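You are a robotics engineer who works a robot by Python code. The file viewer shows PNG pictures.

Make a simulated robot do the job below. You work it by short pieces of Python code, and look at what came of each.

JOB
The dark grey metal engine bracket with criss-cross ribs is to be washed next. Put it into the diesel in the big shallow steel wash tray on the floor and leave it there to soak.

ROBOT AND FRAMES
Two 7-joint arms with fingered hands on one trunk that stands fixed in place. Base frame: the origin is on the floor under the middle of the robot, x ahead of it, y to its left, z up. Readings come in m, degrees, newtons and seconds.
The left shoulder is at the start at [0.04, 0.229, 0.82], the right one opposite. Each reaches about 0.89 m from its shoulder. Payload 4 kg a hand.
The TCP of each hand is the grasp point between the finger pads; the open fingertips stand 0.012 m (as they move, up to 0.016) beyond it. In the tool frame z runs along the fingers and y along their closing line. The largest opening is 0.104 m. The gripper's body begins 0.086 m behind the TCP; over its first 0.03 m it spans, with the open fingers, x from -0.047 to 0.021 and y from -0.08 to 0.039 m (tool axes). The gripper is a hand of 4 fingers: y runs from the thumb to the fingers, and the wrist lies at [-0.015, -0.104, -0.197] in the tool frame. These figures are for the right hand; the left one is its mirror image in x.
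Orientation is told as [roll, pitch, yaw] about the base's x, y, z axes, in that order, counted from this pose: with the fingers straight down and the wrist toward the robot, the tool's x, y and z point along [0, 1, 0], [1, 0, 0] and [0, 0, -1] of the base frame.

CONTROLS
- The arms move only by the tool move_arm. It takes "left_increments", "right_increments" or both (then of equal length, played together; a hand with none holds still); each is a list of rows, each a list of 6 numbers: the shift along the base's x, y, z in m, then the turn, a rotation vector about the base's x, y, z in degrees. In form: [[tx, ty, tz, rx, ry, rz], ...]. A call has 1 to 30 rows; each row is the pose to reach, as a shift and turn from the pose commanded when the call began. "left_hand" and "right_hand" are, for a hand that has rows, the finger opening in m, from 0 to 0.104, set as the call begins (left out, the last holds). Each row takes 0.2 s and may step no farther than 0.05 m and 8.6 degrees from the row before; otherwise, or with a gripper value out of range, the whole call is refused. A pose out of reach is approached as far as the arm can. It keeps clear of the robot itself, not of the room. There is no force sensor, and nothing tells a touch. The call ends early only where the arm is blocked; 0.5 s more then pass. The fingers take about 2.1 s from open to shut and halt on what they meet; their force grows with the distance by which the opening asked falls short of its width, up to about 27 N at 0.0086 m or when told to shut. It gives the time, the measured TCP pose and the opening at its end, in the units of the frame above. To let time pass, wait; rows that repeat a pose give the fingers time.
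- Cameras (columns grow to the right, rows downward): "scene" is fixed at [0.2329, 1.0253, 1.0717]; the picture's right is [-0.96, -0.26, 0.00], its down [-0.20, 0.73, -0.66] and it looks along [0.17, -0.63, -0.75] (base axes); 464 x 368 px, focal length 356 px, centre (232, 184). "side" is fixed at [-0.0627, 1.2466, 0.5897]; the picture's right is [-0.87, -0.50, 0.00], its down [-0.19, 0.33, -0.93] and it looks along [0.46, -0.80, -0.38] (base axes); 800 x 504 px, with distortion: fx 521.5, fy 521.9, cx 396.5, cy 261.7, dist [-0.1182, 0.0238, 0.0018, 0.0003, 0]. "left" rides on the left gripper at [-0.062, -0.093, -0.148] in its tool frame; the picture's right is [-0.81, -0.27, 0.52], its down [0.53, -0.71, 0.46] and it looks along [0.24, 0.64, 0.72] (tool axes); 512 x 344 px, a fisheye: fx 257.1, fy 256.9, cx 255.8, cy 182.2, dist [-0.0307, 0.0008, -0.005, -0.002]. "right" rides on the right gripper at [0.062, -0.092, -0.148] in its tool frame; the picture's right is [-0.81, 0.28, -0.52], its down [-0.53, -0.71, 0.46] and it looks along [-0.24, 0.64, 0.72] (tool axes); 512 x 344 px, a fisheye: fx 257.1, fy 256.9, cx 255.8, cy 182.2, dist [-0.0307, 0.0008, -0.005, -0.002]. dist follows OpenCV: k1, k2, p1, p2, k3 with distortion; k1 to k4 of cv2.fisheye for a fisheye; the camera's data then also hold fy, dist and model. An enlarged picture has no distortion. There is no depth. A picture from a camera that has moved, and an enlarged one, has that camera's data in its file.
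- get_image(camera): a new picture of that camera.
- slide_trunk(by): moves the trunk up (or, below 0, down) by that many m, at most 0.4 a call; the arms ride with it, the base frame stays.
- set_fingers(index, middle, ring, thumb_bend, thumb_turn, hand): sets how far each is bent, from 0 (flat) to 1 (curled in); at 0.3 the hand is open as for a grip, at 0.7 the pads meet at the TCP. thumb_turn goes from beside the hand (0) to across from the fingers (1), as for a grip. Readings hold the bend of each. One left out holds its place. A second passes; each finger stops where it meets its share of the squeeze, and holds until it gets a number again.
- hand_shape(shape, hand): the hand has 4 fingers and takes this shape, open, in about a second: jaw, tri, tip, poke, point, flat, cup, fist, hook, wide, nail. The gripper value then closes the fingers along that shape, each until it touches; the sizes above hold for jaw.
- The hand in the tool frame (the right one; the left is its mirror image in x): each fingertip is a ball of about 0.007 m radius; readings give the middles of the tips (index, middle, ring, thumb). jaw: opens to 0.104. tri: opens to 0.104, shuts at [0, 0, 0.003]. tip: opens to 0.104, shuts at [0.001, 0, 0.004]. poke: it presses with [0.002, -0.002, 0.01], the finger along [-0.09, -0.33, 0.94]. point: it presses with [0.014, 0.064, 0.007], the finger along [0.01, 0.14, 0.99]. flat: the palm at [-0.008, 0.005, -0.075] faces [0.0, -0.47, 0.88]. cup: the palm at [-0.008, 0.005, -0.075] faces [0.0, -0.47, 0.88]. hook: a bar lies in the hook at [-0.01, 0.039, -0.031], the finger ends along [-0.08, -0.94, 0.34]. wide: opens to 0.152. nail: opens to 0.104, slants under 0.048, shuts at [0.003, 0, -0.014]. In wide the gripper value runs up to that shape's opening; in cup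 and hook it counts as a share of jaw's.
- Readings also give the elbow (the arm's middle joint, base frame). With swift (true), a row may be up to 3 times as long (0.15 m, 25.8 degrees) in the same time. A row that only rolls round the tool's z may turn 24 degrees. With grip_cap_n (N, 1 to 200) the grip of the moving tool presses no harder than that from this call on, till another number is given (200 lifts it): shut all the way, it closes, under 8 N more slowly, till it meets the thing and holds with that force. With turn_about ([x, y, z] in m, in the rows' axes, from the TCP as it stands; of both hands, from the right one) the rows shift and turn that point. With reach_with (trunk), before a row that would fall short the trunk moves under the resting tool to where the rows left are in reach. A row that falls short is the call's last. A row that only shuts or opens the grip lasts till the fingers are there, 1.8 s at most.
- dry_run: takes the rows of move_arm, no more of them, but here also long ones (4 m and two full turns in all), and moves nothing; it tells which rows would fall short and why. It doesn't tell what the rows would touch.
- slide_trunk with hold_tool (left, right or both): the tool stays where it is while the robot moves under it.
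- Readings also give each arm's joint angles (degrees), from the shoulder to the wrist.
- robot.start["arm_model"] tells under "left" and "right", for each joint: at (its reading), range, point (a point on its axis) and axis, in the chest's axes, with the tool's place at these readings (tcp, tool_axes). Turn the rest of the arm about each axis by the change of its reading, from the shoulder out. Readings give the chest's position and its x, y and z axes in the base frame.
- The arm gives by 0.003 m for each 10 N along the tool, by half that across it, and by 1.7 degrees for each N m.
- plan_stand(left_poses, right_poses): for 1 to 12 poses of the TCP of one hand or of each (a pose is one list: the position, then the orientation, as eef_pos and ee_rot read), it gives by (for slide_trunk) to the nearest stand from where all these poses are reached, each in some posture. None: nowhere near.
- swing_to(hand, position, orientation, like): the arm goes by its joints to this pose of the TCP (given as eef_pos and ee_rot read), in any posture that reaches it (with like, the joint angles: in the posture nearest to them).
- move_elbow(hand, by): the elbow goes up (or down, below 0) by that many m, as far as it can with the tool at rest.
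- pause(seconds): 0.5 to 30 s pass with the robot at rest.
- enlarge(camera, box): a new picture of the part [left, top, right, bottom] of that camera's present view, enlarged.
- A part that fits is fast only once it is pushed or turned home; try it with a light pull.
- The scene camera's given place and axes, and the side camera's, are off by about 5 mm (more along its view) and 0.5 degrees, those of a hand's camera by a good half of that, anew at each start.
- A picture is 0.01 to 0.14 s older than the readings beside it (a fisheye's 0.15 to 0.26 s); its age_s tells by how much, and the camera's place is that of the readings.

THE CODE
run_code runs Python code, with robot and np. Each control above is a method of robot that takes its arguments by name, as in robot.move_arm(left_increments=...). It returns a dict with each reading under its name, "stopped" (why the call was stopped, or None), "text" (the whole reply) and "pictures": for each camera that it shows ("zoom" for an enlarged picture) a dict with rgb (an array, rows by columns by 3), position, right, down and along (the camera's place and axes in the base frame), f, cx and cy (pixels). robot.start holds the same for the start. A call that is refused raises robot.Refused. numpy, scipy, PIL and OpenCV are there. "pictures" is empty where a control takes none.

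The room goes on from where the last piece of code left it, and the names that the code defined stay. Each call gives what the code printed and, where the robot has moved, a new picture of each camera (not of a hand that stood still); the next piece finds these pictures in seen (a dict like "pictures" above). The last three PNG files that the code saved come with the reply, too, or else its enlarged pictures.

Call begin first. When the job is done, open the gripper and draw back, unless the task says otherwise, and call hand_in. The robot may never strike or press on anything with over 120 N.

Request:
begin()

```text
The code runs in /workdir/runs/start0.
t: 0.0
left_eef_pos: [0.3019, 0.3996, 0.3786]
left_ee_rot: [0.1, 0.1, 0.0]
left_finger_gap: 0.1036
left_shape: jaw
left_bend: [0.3, 0.3, 0.3, 0.3, 0.97]
left_fingertips: [[-0.0064, 0.0586, 0.0027], [0.0112, 0.06, 0.0041], [0.0285, 0.0602, 0.0001], [-0.0005, -0.0589, 0.0018]]
left_joint angles: [-41.7, 33.4, 22.0, 129.3, 34.5, -54.6, 7.5]
left_elbow: [-0.1246, 0.4298, 0.5913]
right_eef_pos: [0.6263, 0.0187, 0.5192]
right_ee_rot: [0.1, 0.0, 0.0]
right_finger_gap: 0.1037
right_shape: jaw
right_bend: [0.3, 0.3, 0.3, 0.3, 0.97]
right_fingertips: [[0.0059, 0.0578, 0.0034], [-0.0111, 0.0597, 0.0046], [-0.0281, 0.0588, -0.0003], [0.001, -0.0593, 0.0017]]
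right_joint angles: [74.5, 13.5, -84.3, 83.1, -141.0, 77.3, -107.1]
right_elbow: [0.3715, -0.2793, 0.7298]
trunk travel left (down, up): [-0.025, 0.482]
chest position: [0.0113, -0.0008, 0.8183]
chest axes: [[0.9999, 0.0004, -0.0133], [-0.0004, 1.0, 0.0], [0.0133, 0.0, 0.9999]]
at 0 s; pictures: scene, right, left, side
```

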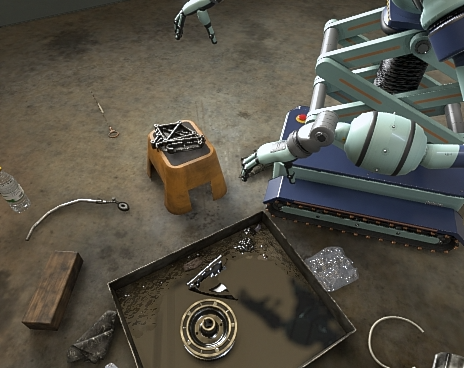

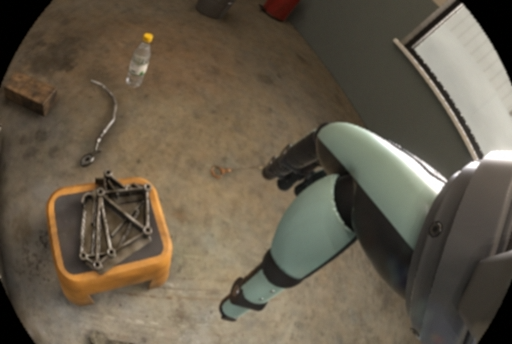

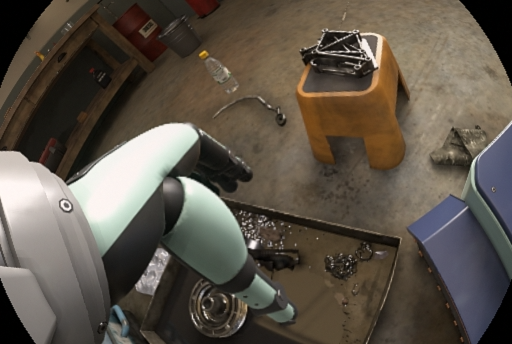

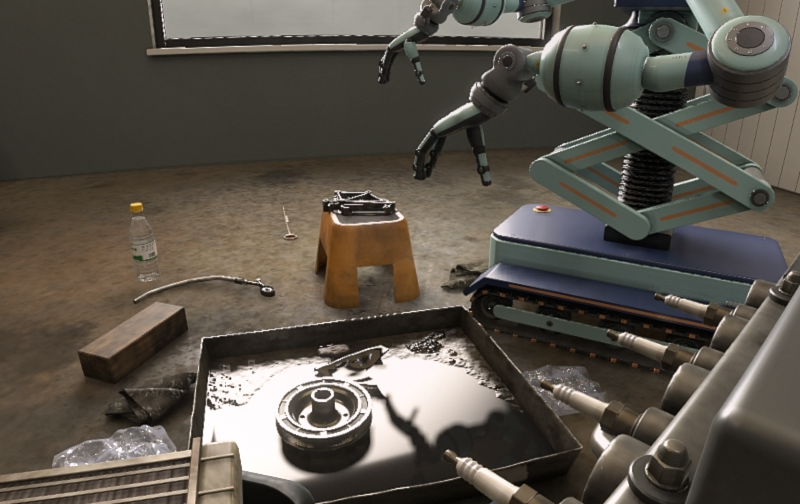

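```python
from PIL import Image
import cv2
print(robot.start.keys())
for k,v in robot.start['pictures'].items():
    print(k,{a:(b if a!='rgb' else b.shape) for a,b in v.items()})
z1=robot.enlarge(camera='scene',box=[135,105,225,175])
z2=robot.enlarge(camera='side',box=[305,170,425,250])
z3=robot.enlarge(camera='right',box=[40,160,190,300])
print(z3['pictures']['zoom'].keys())
```

```text
dict_keys(['stopped', 'text', 't', 'left_eef_pos', 'left_ee_rot', 'left_finger_gap', 'left_shape', 'left_bend', 'left_fingertips', 'left_joint angles', 'left_elbow', 'right_eef_pos', 'right_ee_rot', 'right_finger_gap', 'right_shape', 'right_bend', 'right_fingertips', 'right_joint angles', 'right_elbow', 'trunk travel left (down, up)', 'chest position', 'chest axes', 'pictures', 'arm_model'])
scene {'position': array([0.2329, 1.0253, 1.0717]), 'right': array([-0.9647, -0.2635,  0.    ]), 'down': array([-0.1988,  0.7278, -0.6564]), 'along': array([ 0.173 , -0.6332, -0.7544]), 'f': 355.6, 'cx': 232.0, 'cy': 184.0, 'age_s': 0.054, 'rgb': (368, 464, 3)}
right {'position': array([0.5335, 0.0802, 0.668 ]), 'right': array([ 0.2749, -0.8101,  0.518 ]), 'down': array([-0.7128, -0.5332, -0.4557]), 'along': array([ 0.6452, -0.2439, -0.7241]), 'f': 257.1, 'cx': 255.8, 'cy': 182.2, 'fy': 256.9, 'dist': array([-0.0307,  0.0008, -0.005 , -0.002 ]), 'model': 'fisheye', 'age_s': 0.233, 'rgb': (344, 512, 3)}
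left {'position': array([0.2108, 0.3357, 0.5262]), 'right': array([-0.2753, -0.8096, -0.5183]), 'down': array([-0.7138,  0.5333, -0.4539]), 'along': array([ 0.644 ,  0.2449, -0.7247]), 'f': 257.1, 'cx': 255.8, 'cy': 182.2, 'fy': 256.9, 'dist': array([-0.0307,  0.0008, -0.005 , -0.002 ]), 'model': 'fisheye', 'age_s': 0.158, 'rgb': (344, 512, 3)}
side {'position': array([-0.0627,  1.2466,  0.5897]), 'right': array([-0.8655, -0.501 ,  0.    ]), 'down': array([-0.19  ,  0.3282, -0.9253]), 'along': array([ 0.4636, -0.8008, -0.3793]), 'f': 521.5, 'cx': 396.5, 'cy': 261.7, 'fy': 521.9, 'dist': array([-0.1182,  0.0238,  0.0018,  0.0003,  0.    ]), 'model': 'radial', 'age_s': 0.1, 'rgb': (504, 800, 3)}
dict_keys(['position', 'right', 'down', 'along', 'f', 'cx', 'cy', 'age_s', 'rgb'])
at 0 s; pictures: 002_zoom.png, 003_zoom.png, 004_zoom.png
```

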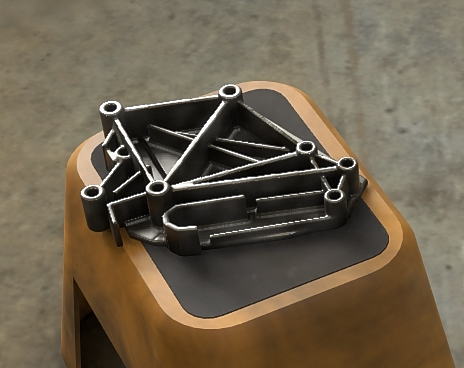

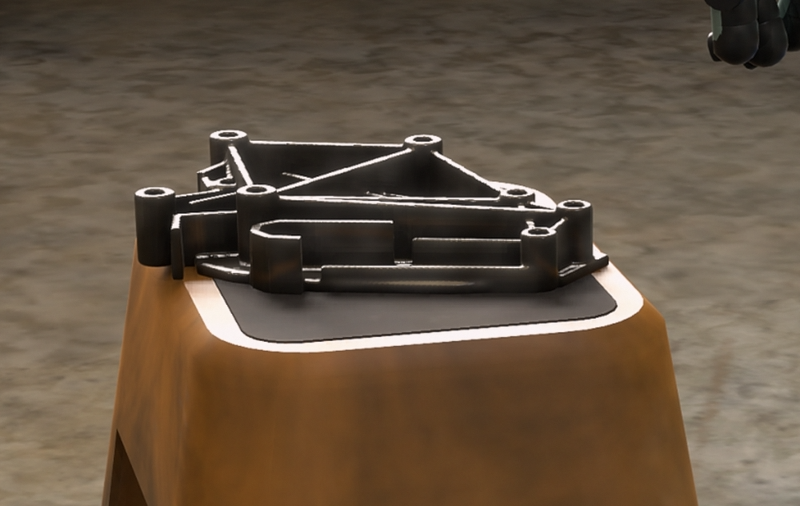

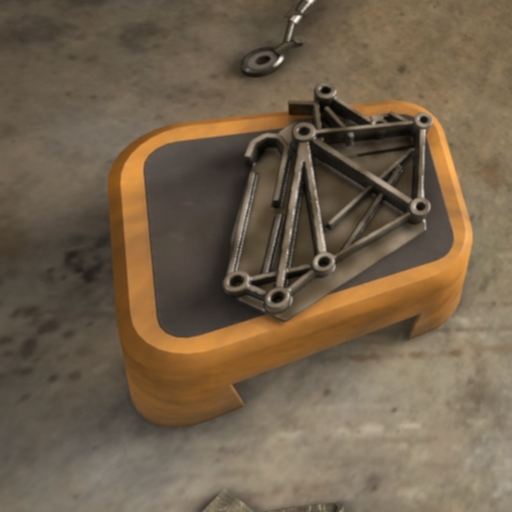

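```python
def ray(c,u,v):
    m=c.get('model')
    K=np.array([[c['f'],0,c['cx']],[0,c.get('fy',c['f']),c['cy']],[0,0,1.]])
    p=np.array([[[u,v]]],float)
    if m=='fisheye': x,y=cv2.fisheye.undistortPoints(p,K,np.array(c['dist'],float))[0,0]
    elif m=='radial': x,y=cv2.undistortPoints(p,K,np.array(c['dist'],float))[0,0]
    else: x,y=(u-c['cx'])/c['f'],(v-c['cy'])/c.get('fy',c['f'])
    d=c['right']*x+c['down']*y+c['along']
    return np.array(c['position']),d/np.linalg.norm(d)
def tri(obs):
    A=np.zeros((3,3));b=np.zeros(3);rs=[ray(*o) for o in obs]
    for o,d in rs:
        M=np.eye(3)-np.outer(d,d);A+=M;b+=M@o
    p=np.linalg.solve(A,b)
    return p,[round(float(np.linalg.norm(np.cross(p-o,d))),4) for o,d in rs]
def onz(c,u,v,z):
    o,d=ray(c,u,v);return o+d*(z-o[2])/d[2]
def proj(c,P):
    P=np.atleast_2d(P)-c['position']
    q=np.stack([P@c['right'],P@c['down'],P@c['along']],1)
    K=np.array([[c['f'],0,c['cx']],[0,c.get('fy',c['f']),c['cy']],[0,0,1.]])
    m=c.get('model')
    if m=='fisheye': return cv2.fisheye.projectPoints(q[None].astype(float),np.zeros(3),np.zeros(3),K,np.array(c['dist'],float))[0][0]
    D=np.array(c['dist'],float) if m=='radial' else np.zeros(5)
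    return cv2.projectPoints(q.astype(float),np.zeros(3),np.zeros(3),K,D)[0][:,0]
np.set_printoptions(precision=4,suppress=True)
a,b,c=[z['pictures']['zoom'] for z in (z1,z2,z3)]
B={'A':[(110,107),(228,134),(423,121)],'B':[(230,91),(423,140),(420,207)],'C':[(92,191),(154,191),(325,91)],'D':[(157,187),(256,189),(303,132)],'E':[(306,147),(517,192),(324,263)],'F':[(347,163),(574,204),(278,298)],'G':[(334,195),(539,231),(236,281)]}
BP={}
for k,v in B.items():
    p,e=tri([(a,*v[0]),(b,*v[1]),(c,*v[2])]);BP[k]=p;print(k,p,e)
S=robot.start['pictures']
for n,(s,d) in {'c1':((264,210),(464,306)),'c2':((108,283),(202,338)),'c3':((356,330),(582,448))}.items():
    print(n,tri([(S['scene'],*s),(S['side'],*d)]))
z4=robot.enlarge(camera='scene',box=[100,190,370,368])
z5=robot.enlarge(camera='side',box=[180,280,600,504])
z6=robot.enlarge(camera='left',box=[200,180,420,344])
```

```text
A [0.7642 0.1287 0.2343] [0.0057, 0.0057, 0.0037]
B [0.6912 0.0868 0.232 ] [0.0055, 0.0057, 0.0027]
C [0.7431 0.2097 0.2313] [0.0054, 0.0054, 0.0032]
D [0.7003 0.1978 0.2352] [0.0051, 0.0054, 0.003]
E [0.6214 0.1231 0.227 ] [0.0047, 0.0056, 0.0027]
F [0.5881 0.1334 0.2291] [0.0045, 0.0054, 0.0022]
G [0.5876 0.1628 0.2253] [0.0045, 0.0051, 0.0021]
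c1 (array([0.3269, 0.2624, 0.054 ]), [0.004, 0.004])
c2 (array([0.7288, 0.6603, 0.053 ]), [0.0039, 0.0039])
c3 (array([-0.0076,  0.6041,  0.0567]), [0.0025, 0.0025])
at 0 s; pictures: 005_zoom.png, 006_zoom.png, 007_zoom.png
```

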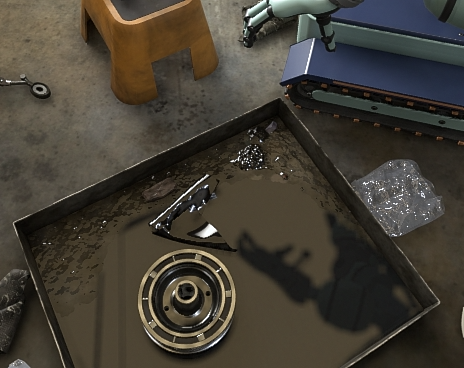

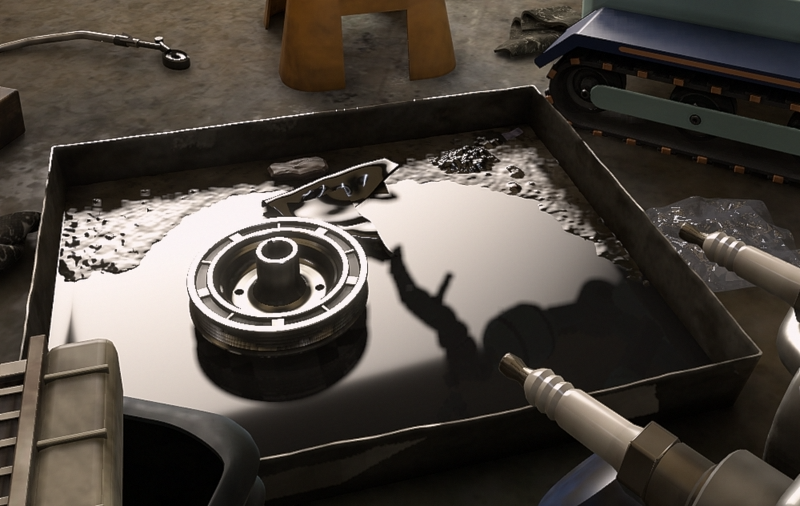

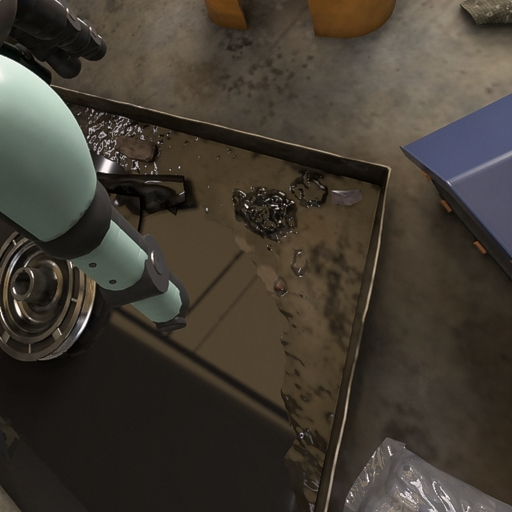

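```python
def ortho(c,z,xr,yr,res,grid=0.05):
    # picture: up = +x, left = +y
    xs=np.arange(xr[1],xr[0],-res);ys=np.arange(yr[1],yr[0],-res)
    X,Y=np.meshgrid(xs,ys,indexing='ij')
    P=np.stack([X.ravel(),Y.ravel(),np.full(X.size,z)],1)
    uv=proj(c,P).reshape(*X.shape,2).astype(np.float32)
    im=cv2.remap(np.ascontiguousarray(c['rgb']),uv[...,0],uv[...,1],cv2.INTER_CUBIC)
    ov=im.copy()
    for x in np.arange(np.ceil(xr[0]/grid)*grid,xr[1],grid):
        r=int(round((xr[1]-x)/res));cv2.line(ov,(0,r),(im.shape[1],r),(0,255,255),1);cv2.putText(im,'%.2f'%x,(0,r-2),0,0.35,(255,255,0),1);cv2.putText(ov,'%.2f'%x,(0,r-2),0,0.35,(255,255,0),1)
    for y in np.arange(np.ceil(yr[0]/grid)*grid,yr[1],grid):
        r=int(round((yr[1]-y)/res));cv2.line(ov,(r,0),(r,im.shape[0]),(0,255,255),1);cv2.putText(im,'%.2f'%y,(r+2,10),0,0.35,(255,255,0),1);cv2.putText(ov,'%.2f'%y,(r+2,10),0,0.35,(255,255,0),1)
    return cv2.addWeighted(im,0.75,ov,0.25,0)
Image.fromarray(ortho(z4['pictures']['zoom'],0.01,(-0.05,0.8),(0.2,1.05),0.001)).save('o1.png')
Image.fromarray(ortho(z5['pictures']['zoom'],0.01,(-0.05,0.8),(0.2,1.05),0.001)).save('o2.png')
Image.fromarray(ortho(c,0.23,(0.53,0.82),(0.02,0.30),0.0004,0.02)).save('o3.png')
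print(robot.start['arm_model'])
```

```text
{'left': {'at': [-41.72, 33.41, 22.04, 129.28, 34.49, -54.65, 7.51], 'range': [[-66.0, 170.0], [-23.0, 147.0], [-147.0, 147.0], [2.0, 144.0], [-164.0, 164.0], [-115.0, 115.0], [-172.0, 172.0]], 'point': [[0.0291, 0.1579, 0.0007], [0.0291, 0.2289, 0.0007], [-0.0274, 0.2858, -0.0644], [-0.134, 0.4281, -0.2302], [-0.0305, 0.4364, -0.2487], [0.1825, 0.4136, -0.2381], [0.2167, 0.4137, -0.2811]], 'axis': [[0.0, -1.0, 0.0], [0.7552, 0.0, -0.6555], [0.5472, -0.5506, 0.6304], [-0.0512, -0.7737, -0.6314], [-0.9931, 0.1062, -0.0496], [-0.1019, -0.9914, -0.0822], [-0.6219, -0.0011, 0.7831]], 'slides': [False, False, False, False, False, False, False], 'tcp': [0.292, 0.3988, -0.4326], 'tool_axes': [[-0.0005, 1.0, 0.001], [0.9997, 0.0005, 0.0254], [0.0254, 0.001, -0.9997]]}, 'right': {'at': [74.47, 13.49, -84.31, 83.06, -141.01, 77.27, -107.11], 'range': [[-66.0, 170.0], [-23.0, 147.0], [-147.0, 147.0], [2.0, 144.0], [-164.0, 164.0], [-115.0, 115.0], [-172.0, 172.0]], 'point': [[0.0291, -0.1579, 0.0007], [0.0291, -0.2289, 0.0007], [0.1263, -0.253, -0.0249], [0.3607, -0.2799, -0.0835], [0.4246, -0.1963, -0.0905], [0.5022, 0.0037, -0.0891], [0.5364, 0.0037, -0.1321]], 'axis': [[0.0, -1.0, 0.0], [-0.2549, 0.0, -0.967], [0.9403, -0.2333, -0.2478], [0.2312, -0.0965, 0.9681], [0.3615, 0.9324, 0.0066], [-0.748, 0.2942, -0.5949], [0.6226, 0.0005, -0.7826]], 'slides': [False, False, False, False, False, False, False], 'tcp': [0.6118, 0.0188, -0.2835], 'tool_axes': [[-0.0002, 1.0, 0.0004], [0.9997, 0.0002, 0.0263], [0.0263, 0.0004, -0.9997]]}}
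at 0 s; pictures: o1.png, o2.png, o3.png
```

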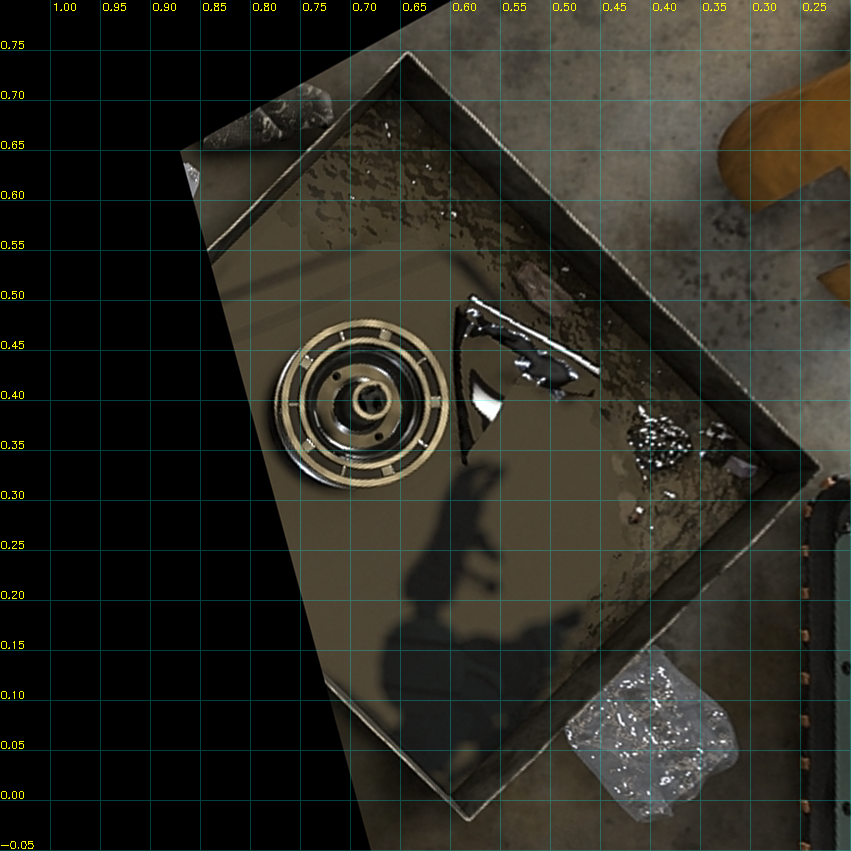

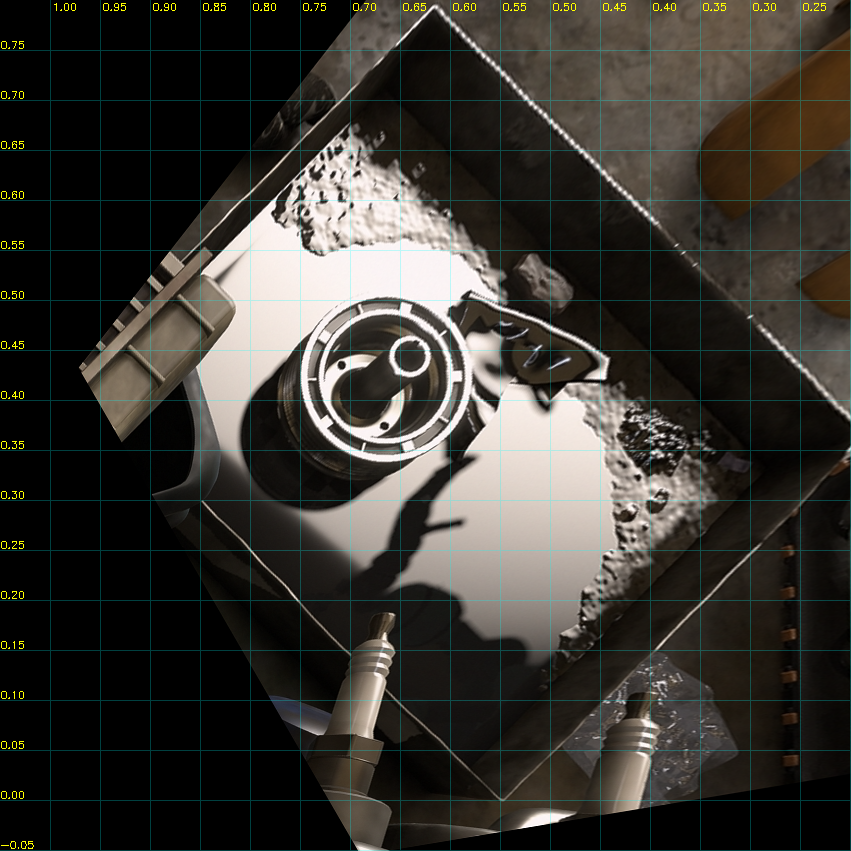

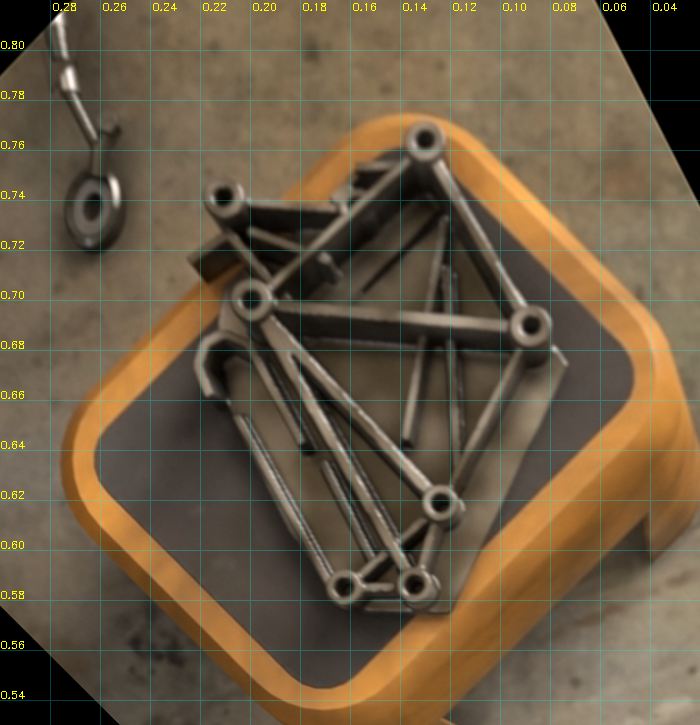

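```python
from scipy.spatial.transform import Rotation as Rot
R0=np.array([[0,1,0],[1,0,0],[0,0,-1.]]).T
def RM(rpy): return Rot.from_euler('xyz',rpy,degrees=True).as_matrix()@R0
def RPY(R): return Rot.from_matrix(R@R0.T).as_euler('xyz',degrees=True)
for p in [(0.696,0.142,0.22),(0.67,0.15,0.215),(0.64,0.15,0.215)]:
  for yaw in (0,-30,-60):
    out=[]
    for pitch in (0,-10,-20,-30):
        r=robot.plan_stand(left_poses=[list(p)+[0,pitch,yaw]])
        out.append(r.get('by'))
    print(p,yaw,out)
print(r['text'])
for p in [(0.2,0.6,0.03),(0.24,0.56,0.03)]:
  for yaw in (-60,-30,0,30,60,90):
    out=[]
    for pitch in (0,-10,-20):
        r=robot.plan_stand(left_poses=[list(p)+[0,pitch,yaw]])
        out.append(r.get('by'))
    print(p,yaw,out)
```

```text
(0.696, 0.142, 0.22) 0 [None, None, None, None]
(0.696, 0.142, 0.22) -30 [None, None, None, None]
(0.696, 0.142, 0.22) -60 [None, None, None, None]
(0.67, 0.15, 0.215) 0 [None, None, None, None]
(0.67, 0.15, 0.215) -30 [None, None, None, None]
(0.67, 0.15, 0.215) -60 [None, None, None, None]
(0.64, 0.15, 0.215) 0 [None, None, None, None]
(0.64, 0.15, 0.215) -30 [None, None, None, None]
(0.64, 0.15, 0.215) -60 [None, None, None, None]
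by: None
(0.2, 0.6, 0.03) -60 [None, None, None]
(0.2, 0.6, 0.03) -30 [None, None, None]
(0.2, 0.6, 0.03) 0 [None, None, None]
(0.2, 0.6, 0.03) 30 [None, None, None]
(0.2, 0.6, 0.03) 60 [None, None, None]
(0.2, 0.6, 0.03) 90 [None, None, None]
(0.24, 0.56, 0.03) -60 [None, None, None]
(0.24, 0.56, 0.03) -30 [None, None, None]
(0.24, 0.56, 0.03) 0 [None, None, None]
(0.24, 0.56, 0.03) 30 [None, None, None]
(0.24, 0.56, 0.03) 60 [None, None, None]
(0.24, 0.56, 0.03) 90 [None, None, None]
at 0 s; pictures: scene, side
```

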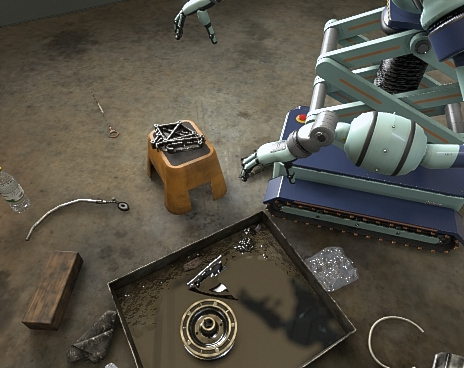

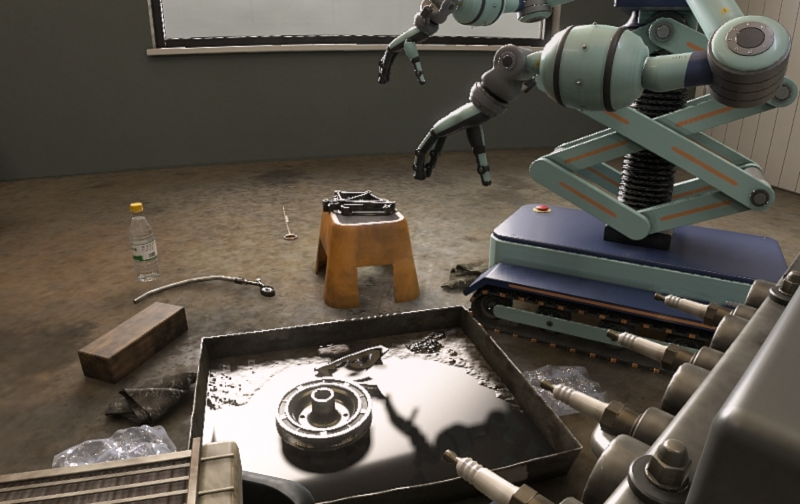

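```python
st=dict(robot.start)
def row_to(st,hand,p,rpy):
    p0=np.array(st[hand+'_eef_pos']);Ra=RM(st[hand+'_ee_rot'])
    return list(np.array(p)-p0)+list(Rot.from_matrix(RM(rpy)@Ra.T).as_rotvec(degrees=True))
for p,rpy in [((0.696,0.142,0.22),(0,-20,0)),((0.67,0.15,0.215),(0,-20,0)),((0.64,0.15,0.215),(0,-10,0)),((0.6,0.15,0.215),(0,0,0)),((0.2,0.6,0.03),(0,0,90)),((0.24,0.56,0.03),(0,0,60))]:
    r=robot.dry_run(left_increments=[row_to(st,'left',p,rpy)])
    print(p,rpy,r['text'])
print(r.keys())
```

```text
(0.696, 0.142, 0.22) (0, -20, 0) left hand would fall short: row 1 (row 1: the arm is stretched; short by 0.011 m and 0.0 degrees; no clear posture reaches the last pose from here; with reach_with the robot looks for a place from which the rows are in reach)
left fingertips at the last pose, as now bent (base frame): [[0.751, 0.135, 0.238], [0.752, 0.152, 0.237], [0.752, 0.169, 0.241], [0.641, 0.141, 0.199]]
(0.67, 0.15, 0.215) (0, -20, 0) every row is in reach
left fingertips at the last pose, as now bent (base frame): [[0.725, 0.143, 0.233], [0.726, 0.16, 0.232], [0.726, 0.177, 0.236], [0.615, 0.149, 0.194]]
(0.64, 0.15, 0.215) (0, -10, 0) every row is in reach
left fingertips at the last pose, as now bent (base frame): [[0.697, 0.143, 0.223], [0.698, 0.16, 0.222], [0.699, 0.177, 0.226], [0.582, 0.149, 0.203]]
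(0.6, 0.15, 0.215) (0, 0, 0) every row is in reach
left fingertips at the last pose, as now bent (base frame): [[0.657, 0.143, 0.213], [0.658, 0.16, 0.212], [0.659, 0.177, 0.216], [0.54, 0.149, 0.214]]
(0.2, 0.6, 0.03) (0, 0, 90) every row is in reach
left fingertips at the last pose, as now bent (base frame): [[0.205, 0.657, 0.028], [0.188, 0.658, 0.027], [0.171, 0.659, 0.031], [0.2, 0.54, 0.029]]
(0.24, 0.56, 0.03) (0, 0, 60) every row is in reach
left fingertips at the last pose, as now bent (base frame): [[0.274, 0.607, 0.028], [0.259, 0.616, 0.027], [0.245, 0.625, 0.031], [0.21, 0.508, 0.029]]
dict_keys(['stopped', 'text', 'every row is in reach', 'left fingertips at the last pose, as now bent (base frame)', 'pictures'])
at 0 s; pictures: scene, side
```

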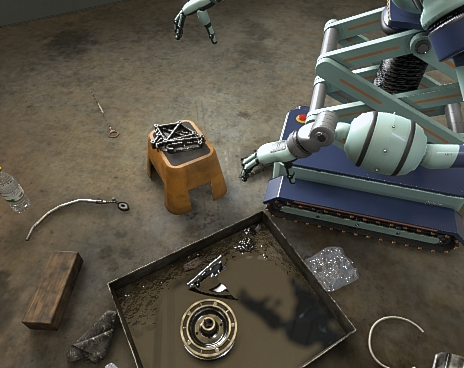

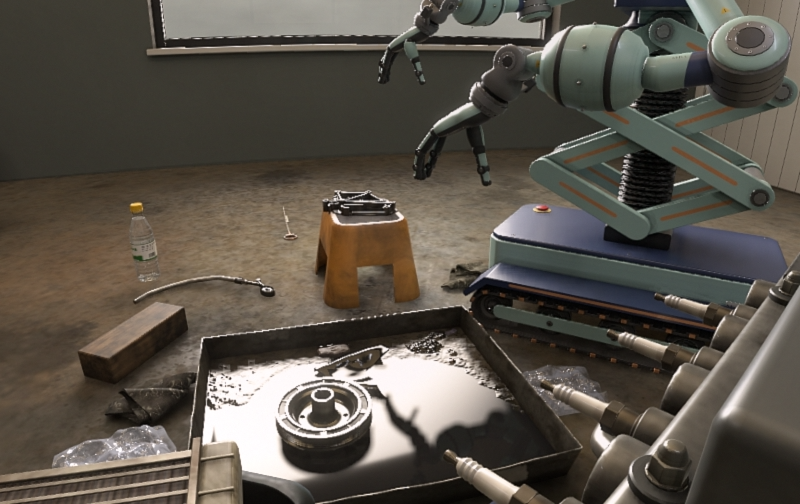

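```python
def upd(r):
    for k,v in r.items():
        if k!='pictures': st[k]=v
    return r
def rows_to(hand,p,rpy,step=0.03,ang=5.0,hold=0):
    r=np.array(row_to(st,hand,p,rpy))
    n=int(max(1,np.ceil(np.linalg.norm(r[:3])/step),np.ceil(np.linalg.norm(r[3:])/ang)))
    return [list(r*(i+1)/n) for i in range(n)]+[list(r)]*hold
def go(hand,p,rpy,step=0.03,ang=5.0,hold=0,**kw):
    rows=rows_to(hand,p,rpy,step,ang,hold)
    assert len(rows)<=30,len(rows)
    r=upd(robot.move_arm(**{hand+'_increments':rows},**kw))
    print(hand,r['stopped'],st[hand+'_eef_pos'],st[hand+'_ee_rot'],st[hand+'_finger_gap'],'chest',st.get('chest position'))
    return r
r=go('right',(0.52,-0.22,0.52),(0,0,0))
r=upd(robot.slide_trunk(by=-0.025));print(r['text'])
r=go('left',(0.45,0.36,0.40),(0,0,0))
r=go('left',(0.68,0.28,0.36),(0,0,0));print(r['text'])
```

```text
right None [0.5215, -0.2214, 0.5192] [0.1, 0.1, 0.0] 0.1037 chest [0.0112, -0.0008, 0.8183]
t: 3.8
left_eef_pos: [0.3025, 0.3995, 0.355]
left_ee_rot: [0.1, 0.1, 0.0]
left_finger_gap: 0.1036
left_shape: jaw
left_bend: [0.3, 0.3, 0.3, 0.3, 0.97]
left_fingertips: [[-0.0064, 0.0586, 0.0027], [0.0112, 0.06, 0.0041], [0.0285, 0.0602, 0.0001], [-0.0005, -0.0589, 0.0018]]
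left_joint angles: [-41.5, 33.4, 21.9, 129.1, 34.4, -54.8, 7.5]
left_elbow: [-0.1275, 0.4298, 0.5622]
right_eef_pos: [0.519, -0.222, 0.4954]
right_ee_rot: [0.1, 0.1, 0.0]
right_finger_gap: 0.1036
right_shape: jaw
right_bend: [0.3, 0.3, 0.3, 0.3, 0.97]
right_fingertips: [[0.0059, 0.0578, 0.0034], [-0.0111, 0.0597, 0.0046], [-0.0281, 0.0588, -0.0003], [0.001, -0.0593, 0.0017]]
right_joint angles: [69.5, 57.6, -83.5, 120.9, -140.2, 70.9, -109.6]
right_elbow: [0.2378, -0.5041, 0.7296]
trunk travel left (down, up): [0.0, 0.507]
chest position: [0.0113, -0.0004, 0.7969]
chest axes: [[0.9999, 0.0001, -0.0132], [-0.0001, 1.0, 0.0], [0.0132, 0.0, 0.9999]]
left None [0.4498, 0.3594, 0.4007] [0.0, 0.1, 0.0] 0.1037 chest [0.0114, -0.0004, 0.7969]
left None [0.6794, 0.2807, 0.3615] [0.0, 0.2, -0.1] 0.1037 chest [0.0115, -0.0003, 0.7969]
t: 8.4
left_eef_pos: [0.6794, 0.2807, 0.3615]
left_ee_rot: [0.0, 0.2, -0.1]
left_finger_gap: 0.1037
left_shape: jaw
left_bend: [0.3, 0.3, 0.3, 0.3, 0.97]
left_fingertips: [[-0.0064, 0.0586, 0.0027], [0.0112, 0.06, 0.0041], [0.0285, 0.0602, 0.0001], [-0.0005, -0.0589, 0.0018]]
left_joint angles: [35.0, 18.6, -17.3, 68.9, 19.2, -62.1, 9.6]
left_elbow: [0.2524, 0.3315, 0.5459]
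right_eef_pos: [0.519, -0.2222, 0.4951]
right_ee_rot: [0.1, 0.1, 0.0]
right_finger_gap: 0.1036
right_shape: jaw
right_bend: [0.3, 0.3, 0.3, 0.3, 0.97]
right_fingertips: [[0.0059, 0.0578, 0.0034], [-0.0111, 0.0597, 0.0046], [-0.0281, 0.0588, -0.0003], [0.001, -0.0593, 0.0017]]
right_joint angles: [69.5, 57.6, -83.5, 120.9, -140.2, 70.8, -109.6]
right_elbow: [0.2378, -0.5041, 0.7296]
left joints allow a turn about the tool's z of: [60.0, -80.0]
trunk travel left (down, up): [0.0, 0.507]
chest position: [0.0115, -0.0003, 0.7969]
chest axes: [[0.9999, -0.0002, -0.0134], [0.0002, 1.0, -0.0001], [0.0134, 0.0001, 0.9999]]
at 8 s; pictures: scene, right, left, side
```

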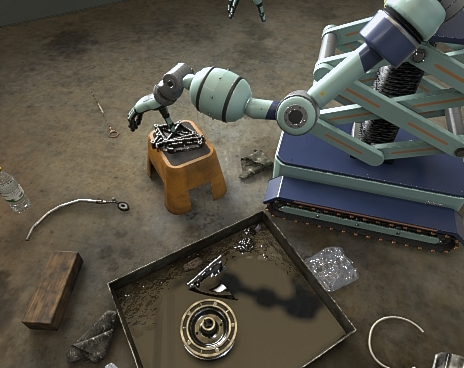

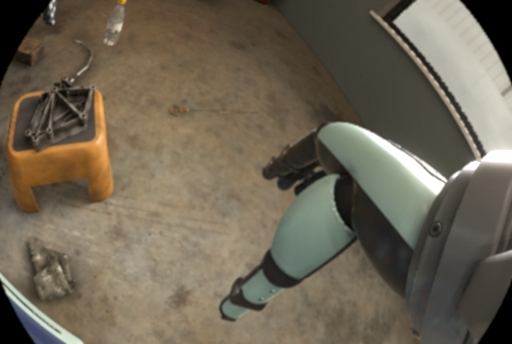

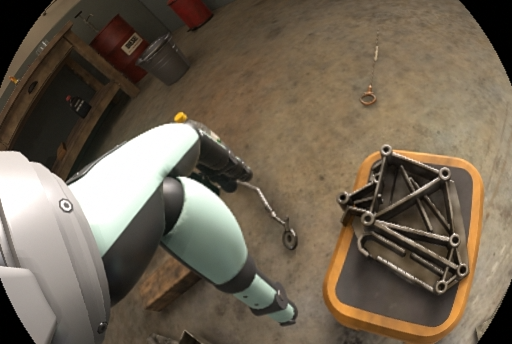

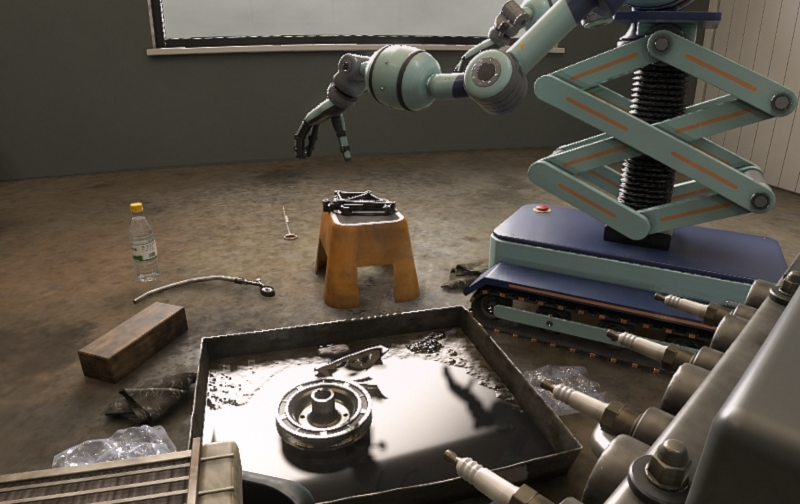

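```python
def zoom_on(cam,P,half):
    c=robot.get_image(camera=cam)['pictures'][cam]
    u,v=proj(c,np.array(P))[0];H,W=c['rgb'].shape[:2]
    box=[int(max(0,u-half)),int(max(0,v-half)),int(min(W,u+half)),int(min(H,v+half))]
    return robot.enlarge(camera=cam,box=box)['pictures']['zoom']
def save(c,n,s=1):
    im=c['rgb']
    if s!=1: im=cv2.resize(im,None,fx=s,fy=s,interpolation=cv2.INTER_CUBIC)
    Image.fromarray(im).save(n)
CB=(0.675,0.15,0.22)
L1=zoom_on('left',CB,90)
go('left',(0.73,0.21,0.33),(0,0,0))
L2=zoom_on('left',CB,100)
go('left',(0.62,0.16,0.33),(0,0,0))
L3=zoom_on('left',CB,100)
save(L1,'a.png',2);save(L2,'b.png',2);save(L3,'c.png',2)
```

```text
left None [0.729, 0.209, 0.3292] [0.1, -0.2, 0.0] 0.1037 chest [0.0116, -0.0005, 0.7969]
left None [0.6221, 0.1635, 0.3301] [0.2, -0.4, 0.1] 0.1037 chest [0.0117, -0.0004, 0.7967]
at 11 s; pictures: scene, left, side, a.png, b.png, c.png
```

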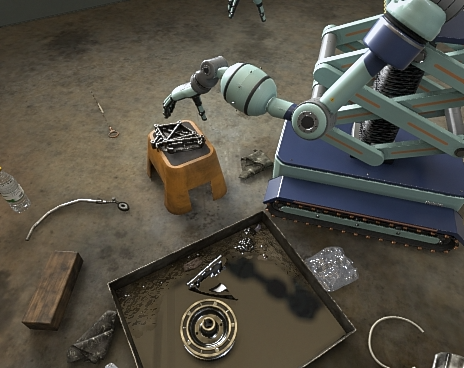

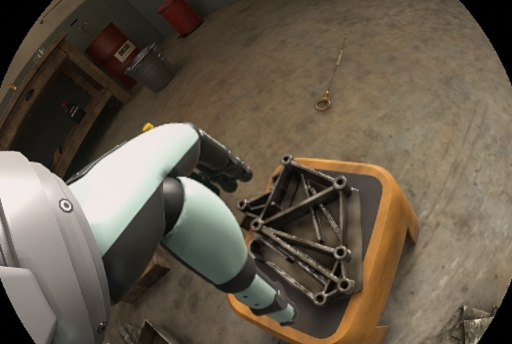

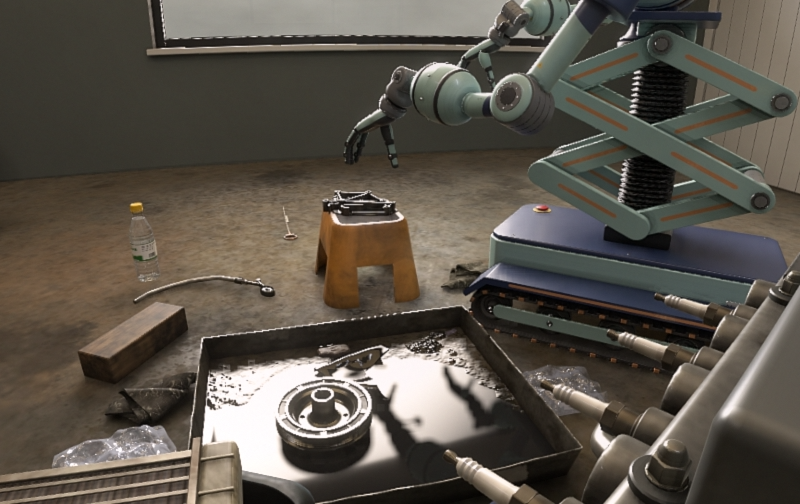

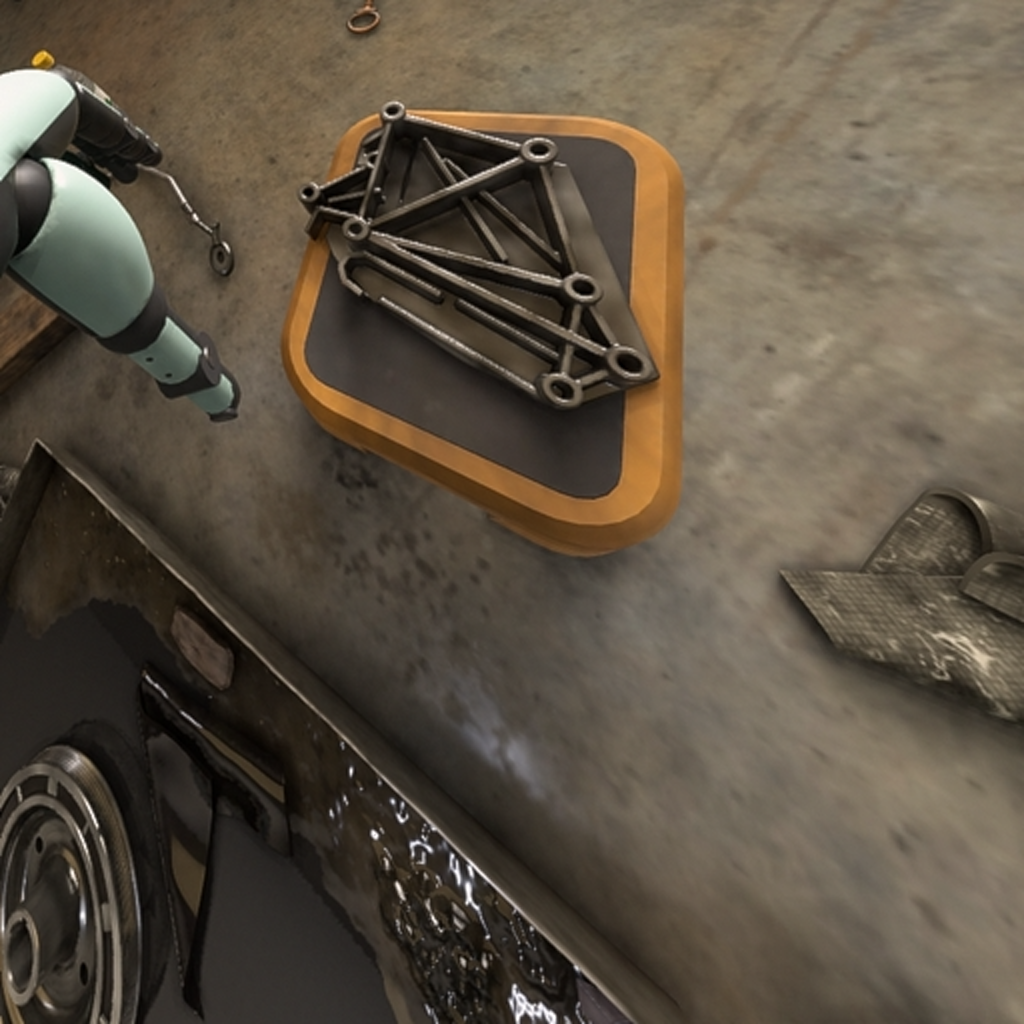

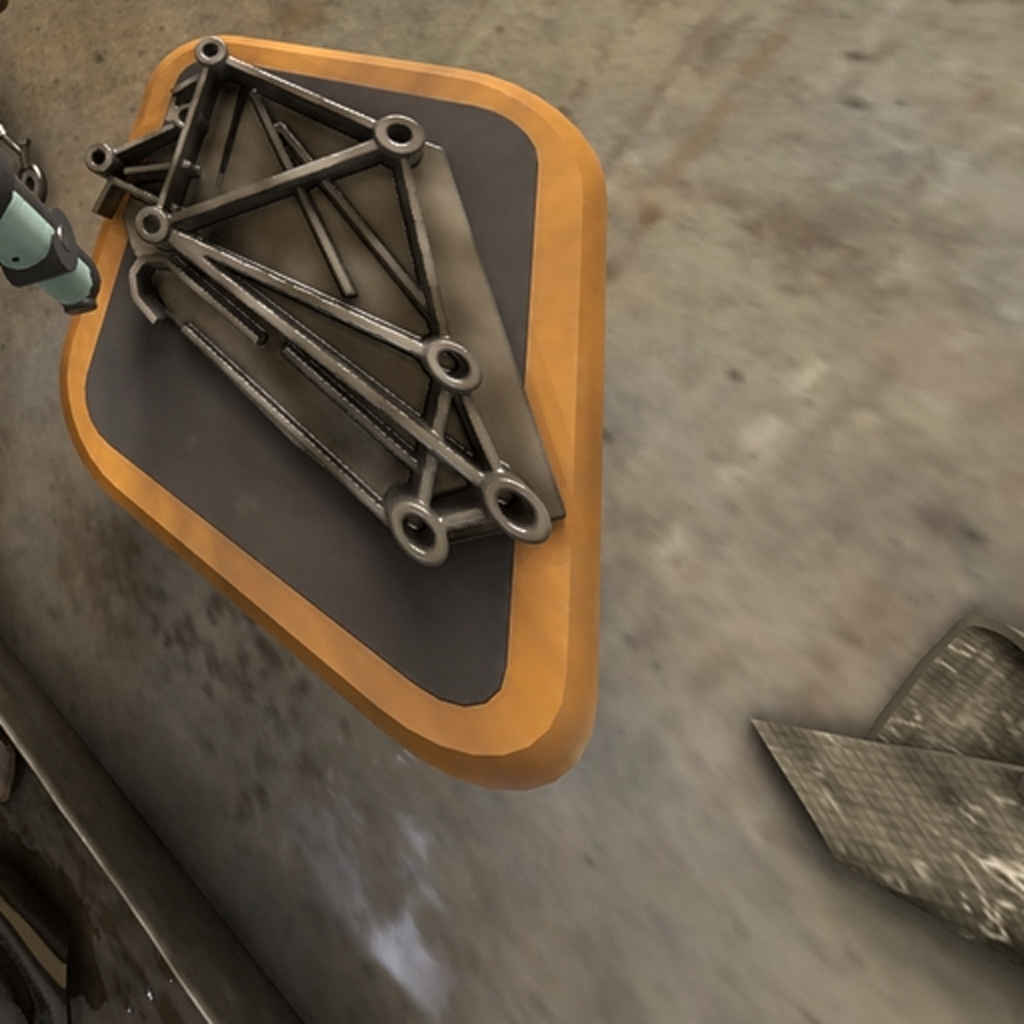

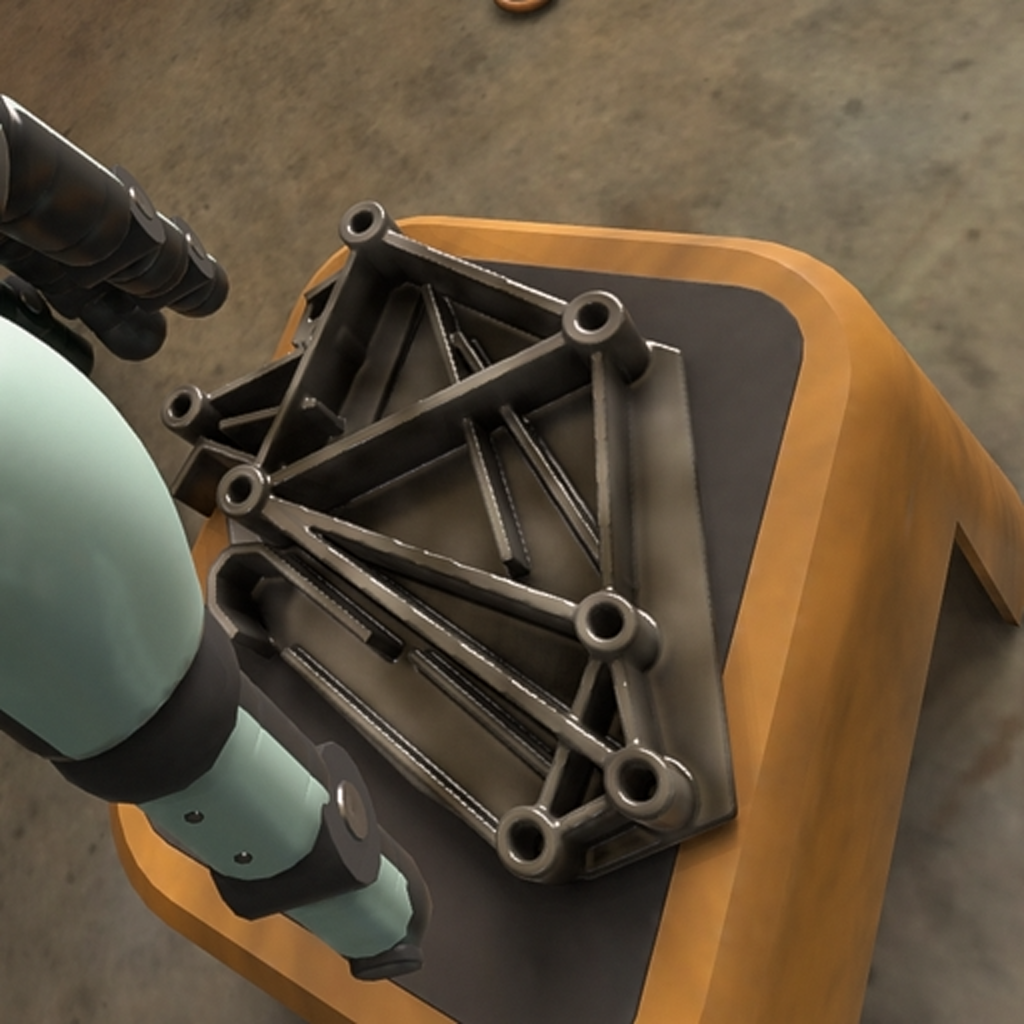

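```python
F2={'A':[(392,110),(210,51),(362,221)],'B':[(539,150),(399,134),(592,317)],'C':[(310,191),(99,157),(182,407)],'D':[(356,229),(152,222),(241,490)],'E':[(581,288),(451,362),(605,621)],'F':[(627,362),(516,506),(637,779)],'G':[(559,389),(417,529),(526,840)],
'plate1':[(566,165),(441,147),(681,350)],'plate2':[(658,376),(564,515),(736,812)],'ribend':[(503,258),(350,293),(517,571)],'wallend':[(384,301),(187,327),(288,653)],'r2end':[(441,299),(261,341),(366,637)],'r3st':[(459,303),(286,348),(417,655)],'Uend':[(360,295),(155,321),(234,636)],'fork':[(392,248),(201,249),(311,529)]}
h=lambda p:((p[0]+0.5)/2-0.5,(p[1]+0.5)/2-0.5)
P={}
for k,v in F2.items():
    p,e=tri([(L1,*h(v[0])),(L2,*h(v[1])),(L3,*h(v[2]))]);P[k]=p;print(k,p,e)
Image.fromarray(ortho(L2,0.228,(0.55,0.80),(0.04,0.28),0.0003,0.02)).save('o1.png')
Image.fromarray(ortho(L1,0.228,(0.55,0.80),(0.04,0.28),0.0003,0.02)).save('o2.png')
for p,rpy in [((0.696,0.142,0.22),(0,0,0)),((0.696,0.142,0.22),(0,-10,0)),((0.67,0.15,0.212),(0,0,0)),((0.67,0.15,0.212),(0,0,-30)),((0.67,0.15,0.212),(0,0,-60)),((0.67,0.15,0.212),(-10,0,-60)),((0.67,0.15,0.212),(-20,0,-60)),((0.65,0.15,0.212),(0,0,-60))]:
    r=robot.dry_run(left_increments=[row_to(st,'left',p,rpy)])
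    print(p,rpy,r['text'])
```

```text
A [0.7556 0.1348 0.2334] [0.0008, 0.0011, 0.0014]
B [0.6829 0.0932 0.2315] [0.0003, 0.0016, 0.0015]
C [0.7342 0.2148 0.2303] [0.0008, 0.0013, 0.002]
D [0.693  0.2033 0.2319] [0.0002, 0.0018, 0.0017]
E [0.6141 0.1295 0.2246] [0.0003, 0.0017, 0.0014]
F [0.5808 0.1394 0.2277] [0.0005, 0.0018, 0.0014]
G [0.5802 0.1686 0.2225] [0.0005, 0.0017, 0.0014]
plate1 [0.6768 0.0778 0.2033] [0.0003, 0.0015, 0.0015]
plate2 [0.5715 0.1274 0.2038] [0.0004, 0.0012, 0.001]
ribend [0.642  0.1444 0.2112] [0.0021, 0.0013, 0.0028]
wallend [0.6513 0.2141 0.2107] [0.0004, 0.0019, 0.0019]
r2end [0.6373 0.1858 0.2242] [0.0017, 0.0028, 0.0018]
r3st [0.6325 0.1787 0.2119] [0.0003, 0.0018, 0.0015]
Uend [0.6579 0.2241 0.222 ] [0.0005, 0.0017, 0.0013]
fork [0.6759 0.1907 0.2206] [0.0011, 0.0026, 0.0019]
(0.696, 0.142, 0.22) (0, 0, 0) left hand would fall short: row 1 (row 1: the arm is stretched; short by 0.011 m and 0.0 degrees; no clear posture reaches the last pose from here; with reach_with the robot looks for a place from which the rows are in reach)
left fingertips at the last pose, as now bent (base frame): [[0.753, 0.133, 0.216], [0.754, 0.15, 0.215], [0.755, 0.167, 0.219], [0.636, 0.139, 0.217]]
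(0.696, 0.142, 0.22) (0, -10, 0) every row is in reach
left fingertips at the last pose, as now bent (base frame): [[0.752, 0.133, 0.226], [0.753, 0.15, 0.225], [0.754, 0.167, 0.229], [0.637, 0.139, 0.207]]
(0.67, 0.15, 0.212) (0, 0, 0) every row is in reach
left fingertips at the last pose, as now bent (base frame): [[0.727, 0.141, 0.208], [0.728, 0.158, 0.207], [0.729, 0.175, 0.211], [0.61, 0.147, 0.209]]
(0.67, 0.15, 0.212) (0, 0, -30) left hand would fall short: row 1 (row 1: the arm is stretched; short by 0.006 m and 1.0 degrees; no clear posture reaches the last pose from here; with reach_with the robot looks for a place from which the rows are in reach)
left fingertips at the last pose, as now bent (base frame): [[0.716, 0.113, 0.208], [0.725, 0.127, 0.207], [0.735, 0.141, 0.211], [0.617, 0.176, 0.209]]
(0.67, 0.15, 0.212) (0, 0, -60) left hand would fall short: row 1 (row 1: the arm is stretched; short by 0.028 m and 14.0 degrees; no clear posture reaches the last pose from here; with reach_with the robot looks for a place from which the rows are in reach)
left fingertips at the last pose, as now bent (base frame): [[0.692, 0.094, 0.208], [0.708, 0.101, 0.207], [0.723, 0.109, 0.211], [0.639, 0.198, 0.209]]
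(0.67, 0.15, 0.212) (-10, 0, -60) left hand would fall short: row 1 (row 1: the arm is stretched; short by 0.04 m and 19.0 degrees; no clear posture reaches the last pose from here; with reach_with the robot looks for a place from which the rows are in reach)
left fingertips at the last pose, as now bent (base frame): [[0.692, 0.093, 0.209], [0.707, 0.101, 0.205], [0.722, 0.109, 0.206], [0.639, 0.198, 0.209]]
(0.67, 0.15, 0.212) (-20, 0, -60) left hand would fall short: row 1 (row 1: the arm is stretched; short by 0.05 m and 25.0 degrees; no clear posture reaches the last pose from here; with reach_with the robot looks for a place from which the rows are in reach)
left fingertips at the last pose, as now bent (base frame): [[0.692, 0.093, 0.21], [0.706, 0.1, 0.203], [0.721, 0.108, 0.201], [0.639, 0.198, 0.209]]
(0.65, 0.15, 0.212) (0, 0, -60) left hand would fall short: row 1 (row 1: the arm is stretched; short by 0.018 m and 9.0 degrees; no clear posture reaches the last pose from here; with reach_with the robot looks for a place from which the rows are in reach)
left fingertips at the last pose, as now bent (base frame): [[0.672, 0.094, 0.208], [0.688, 0.101, 0.207], [0.703, 0.109, 0.211], [0.619, 0.198, 0.209]]
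at 11 s; pictures: scene, side, o1.png, o2.png
```

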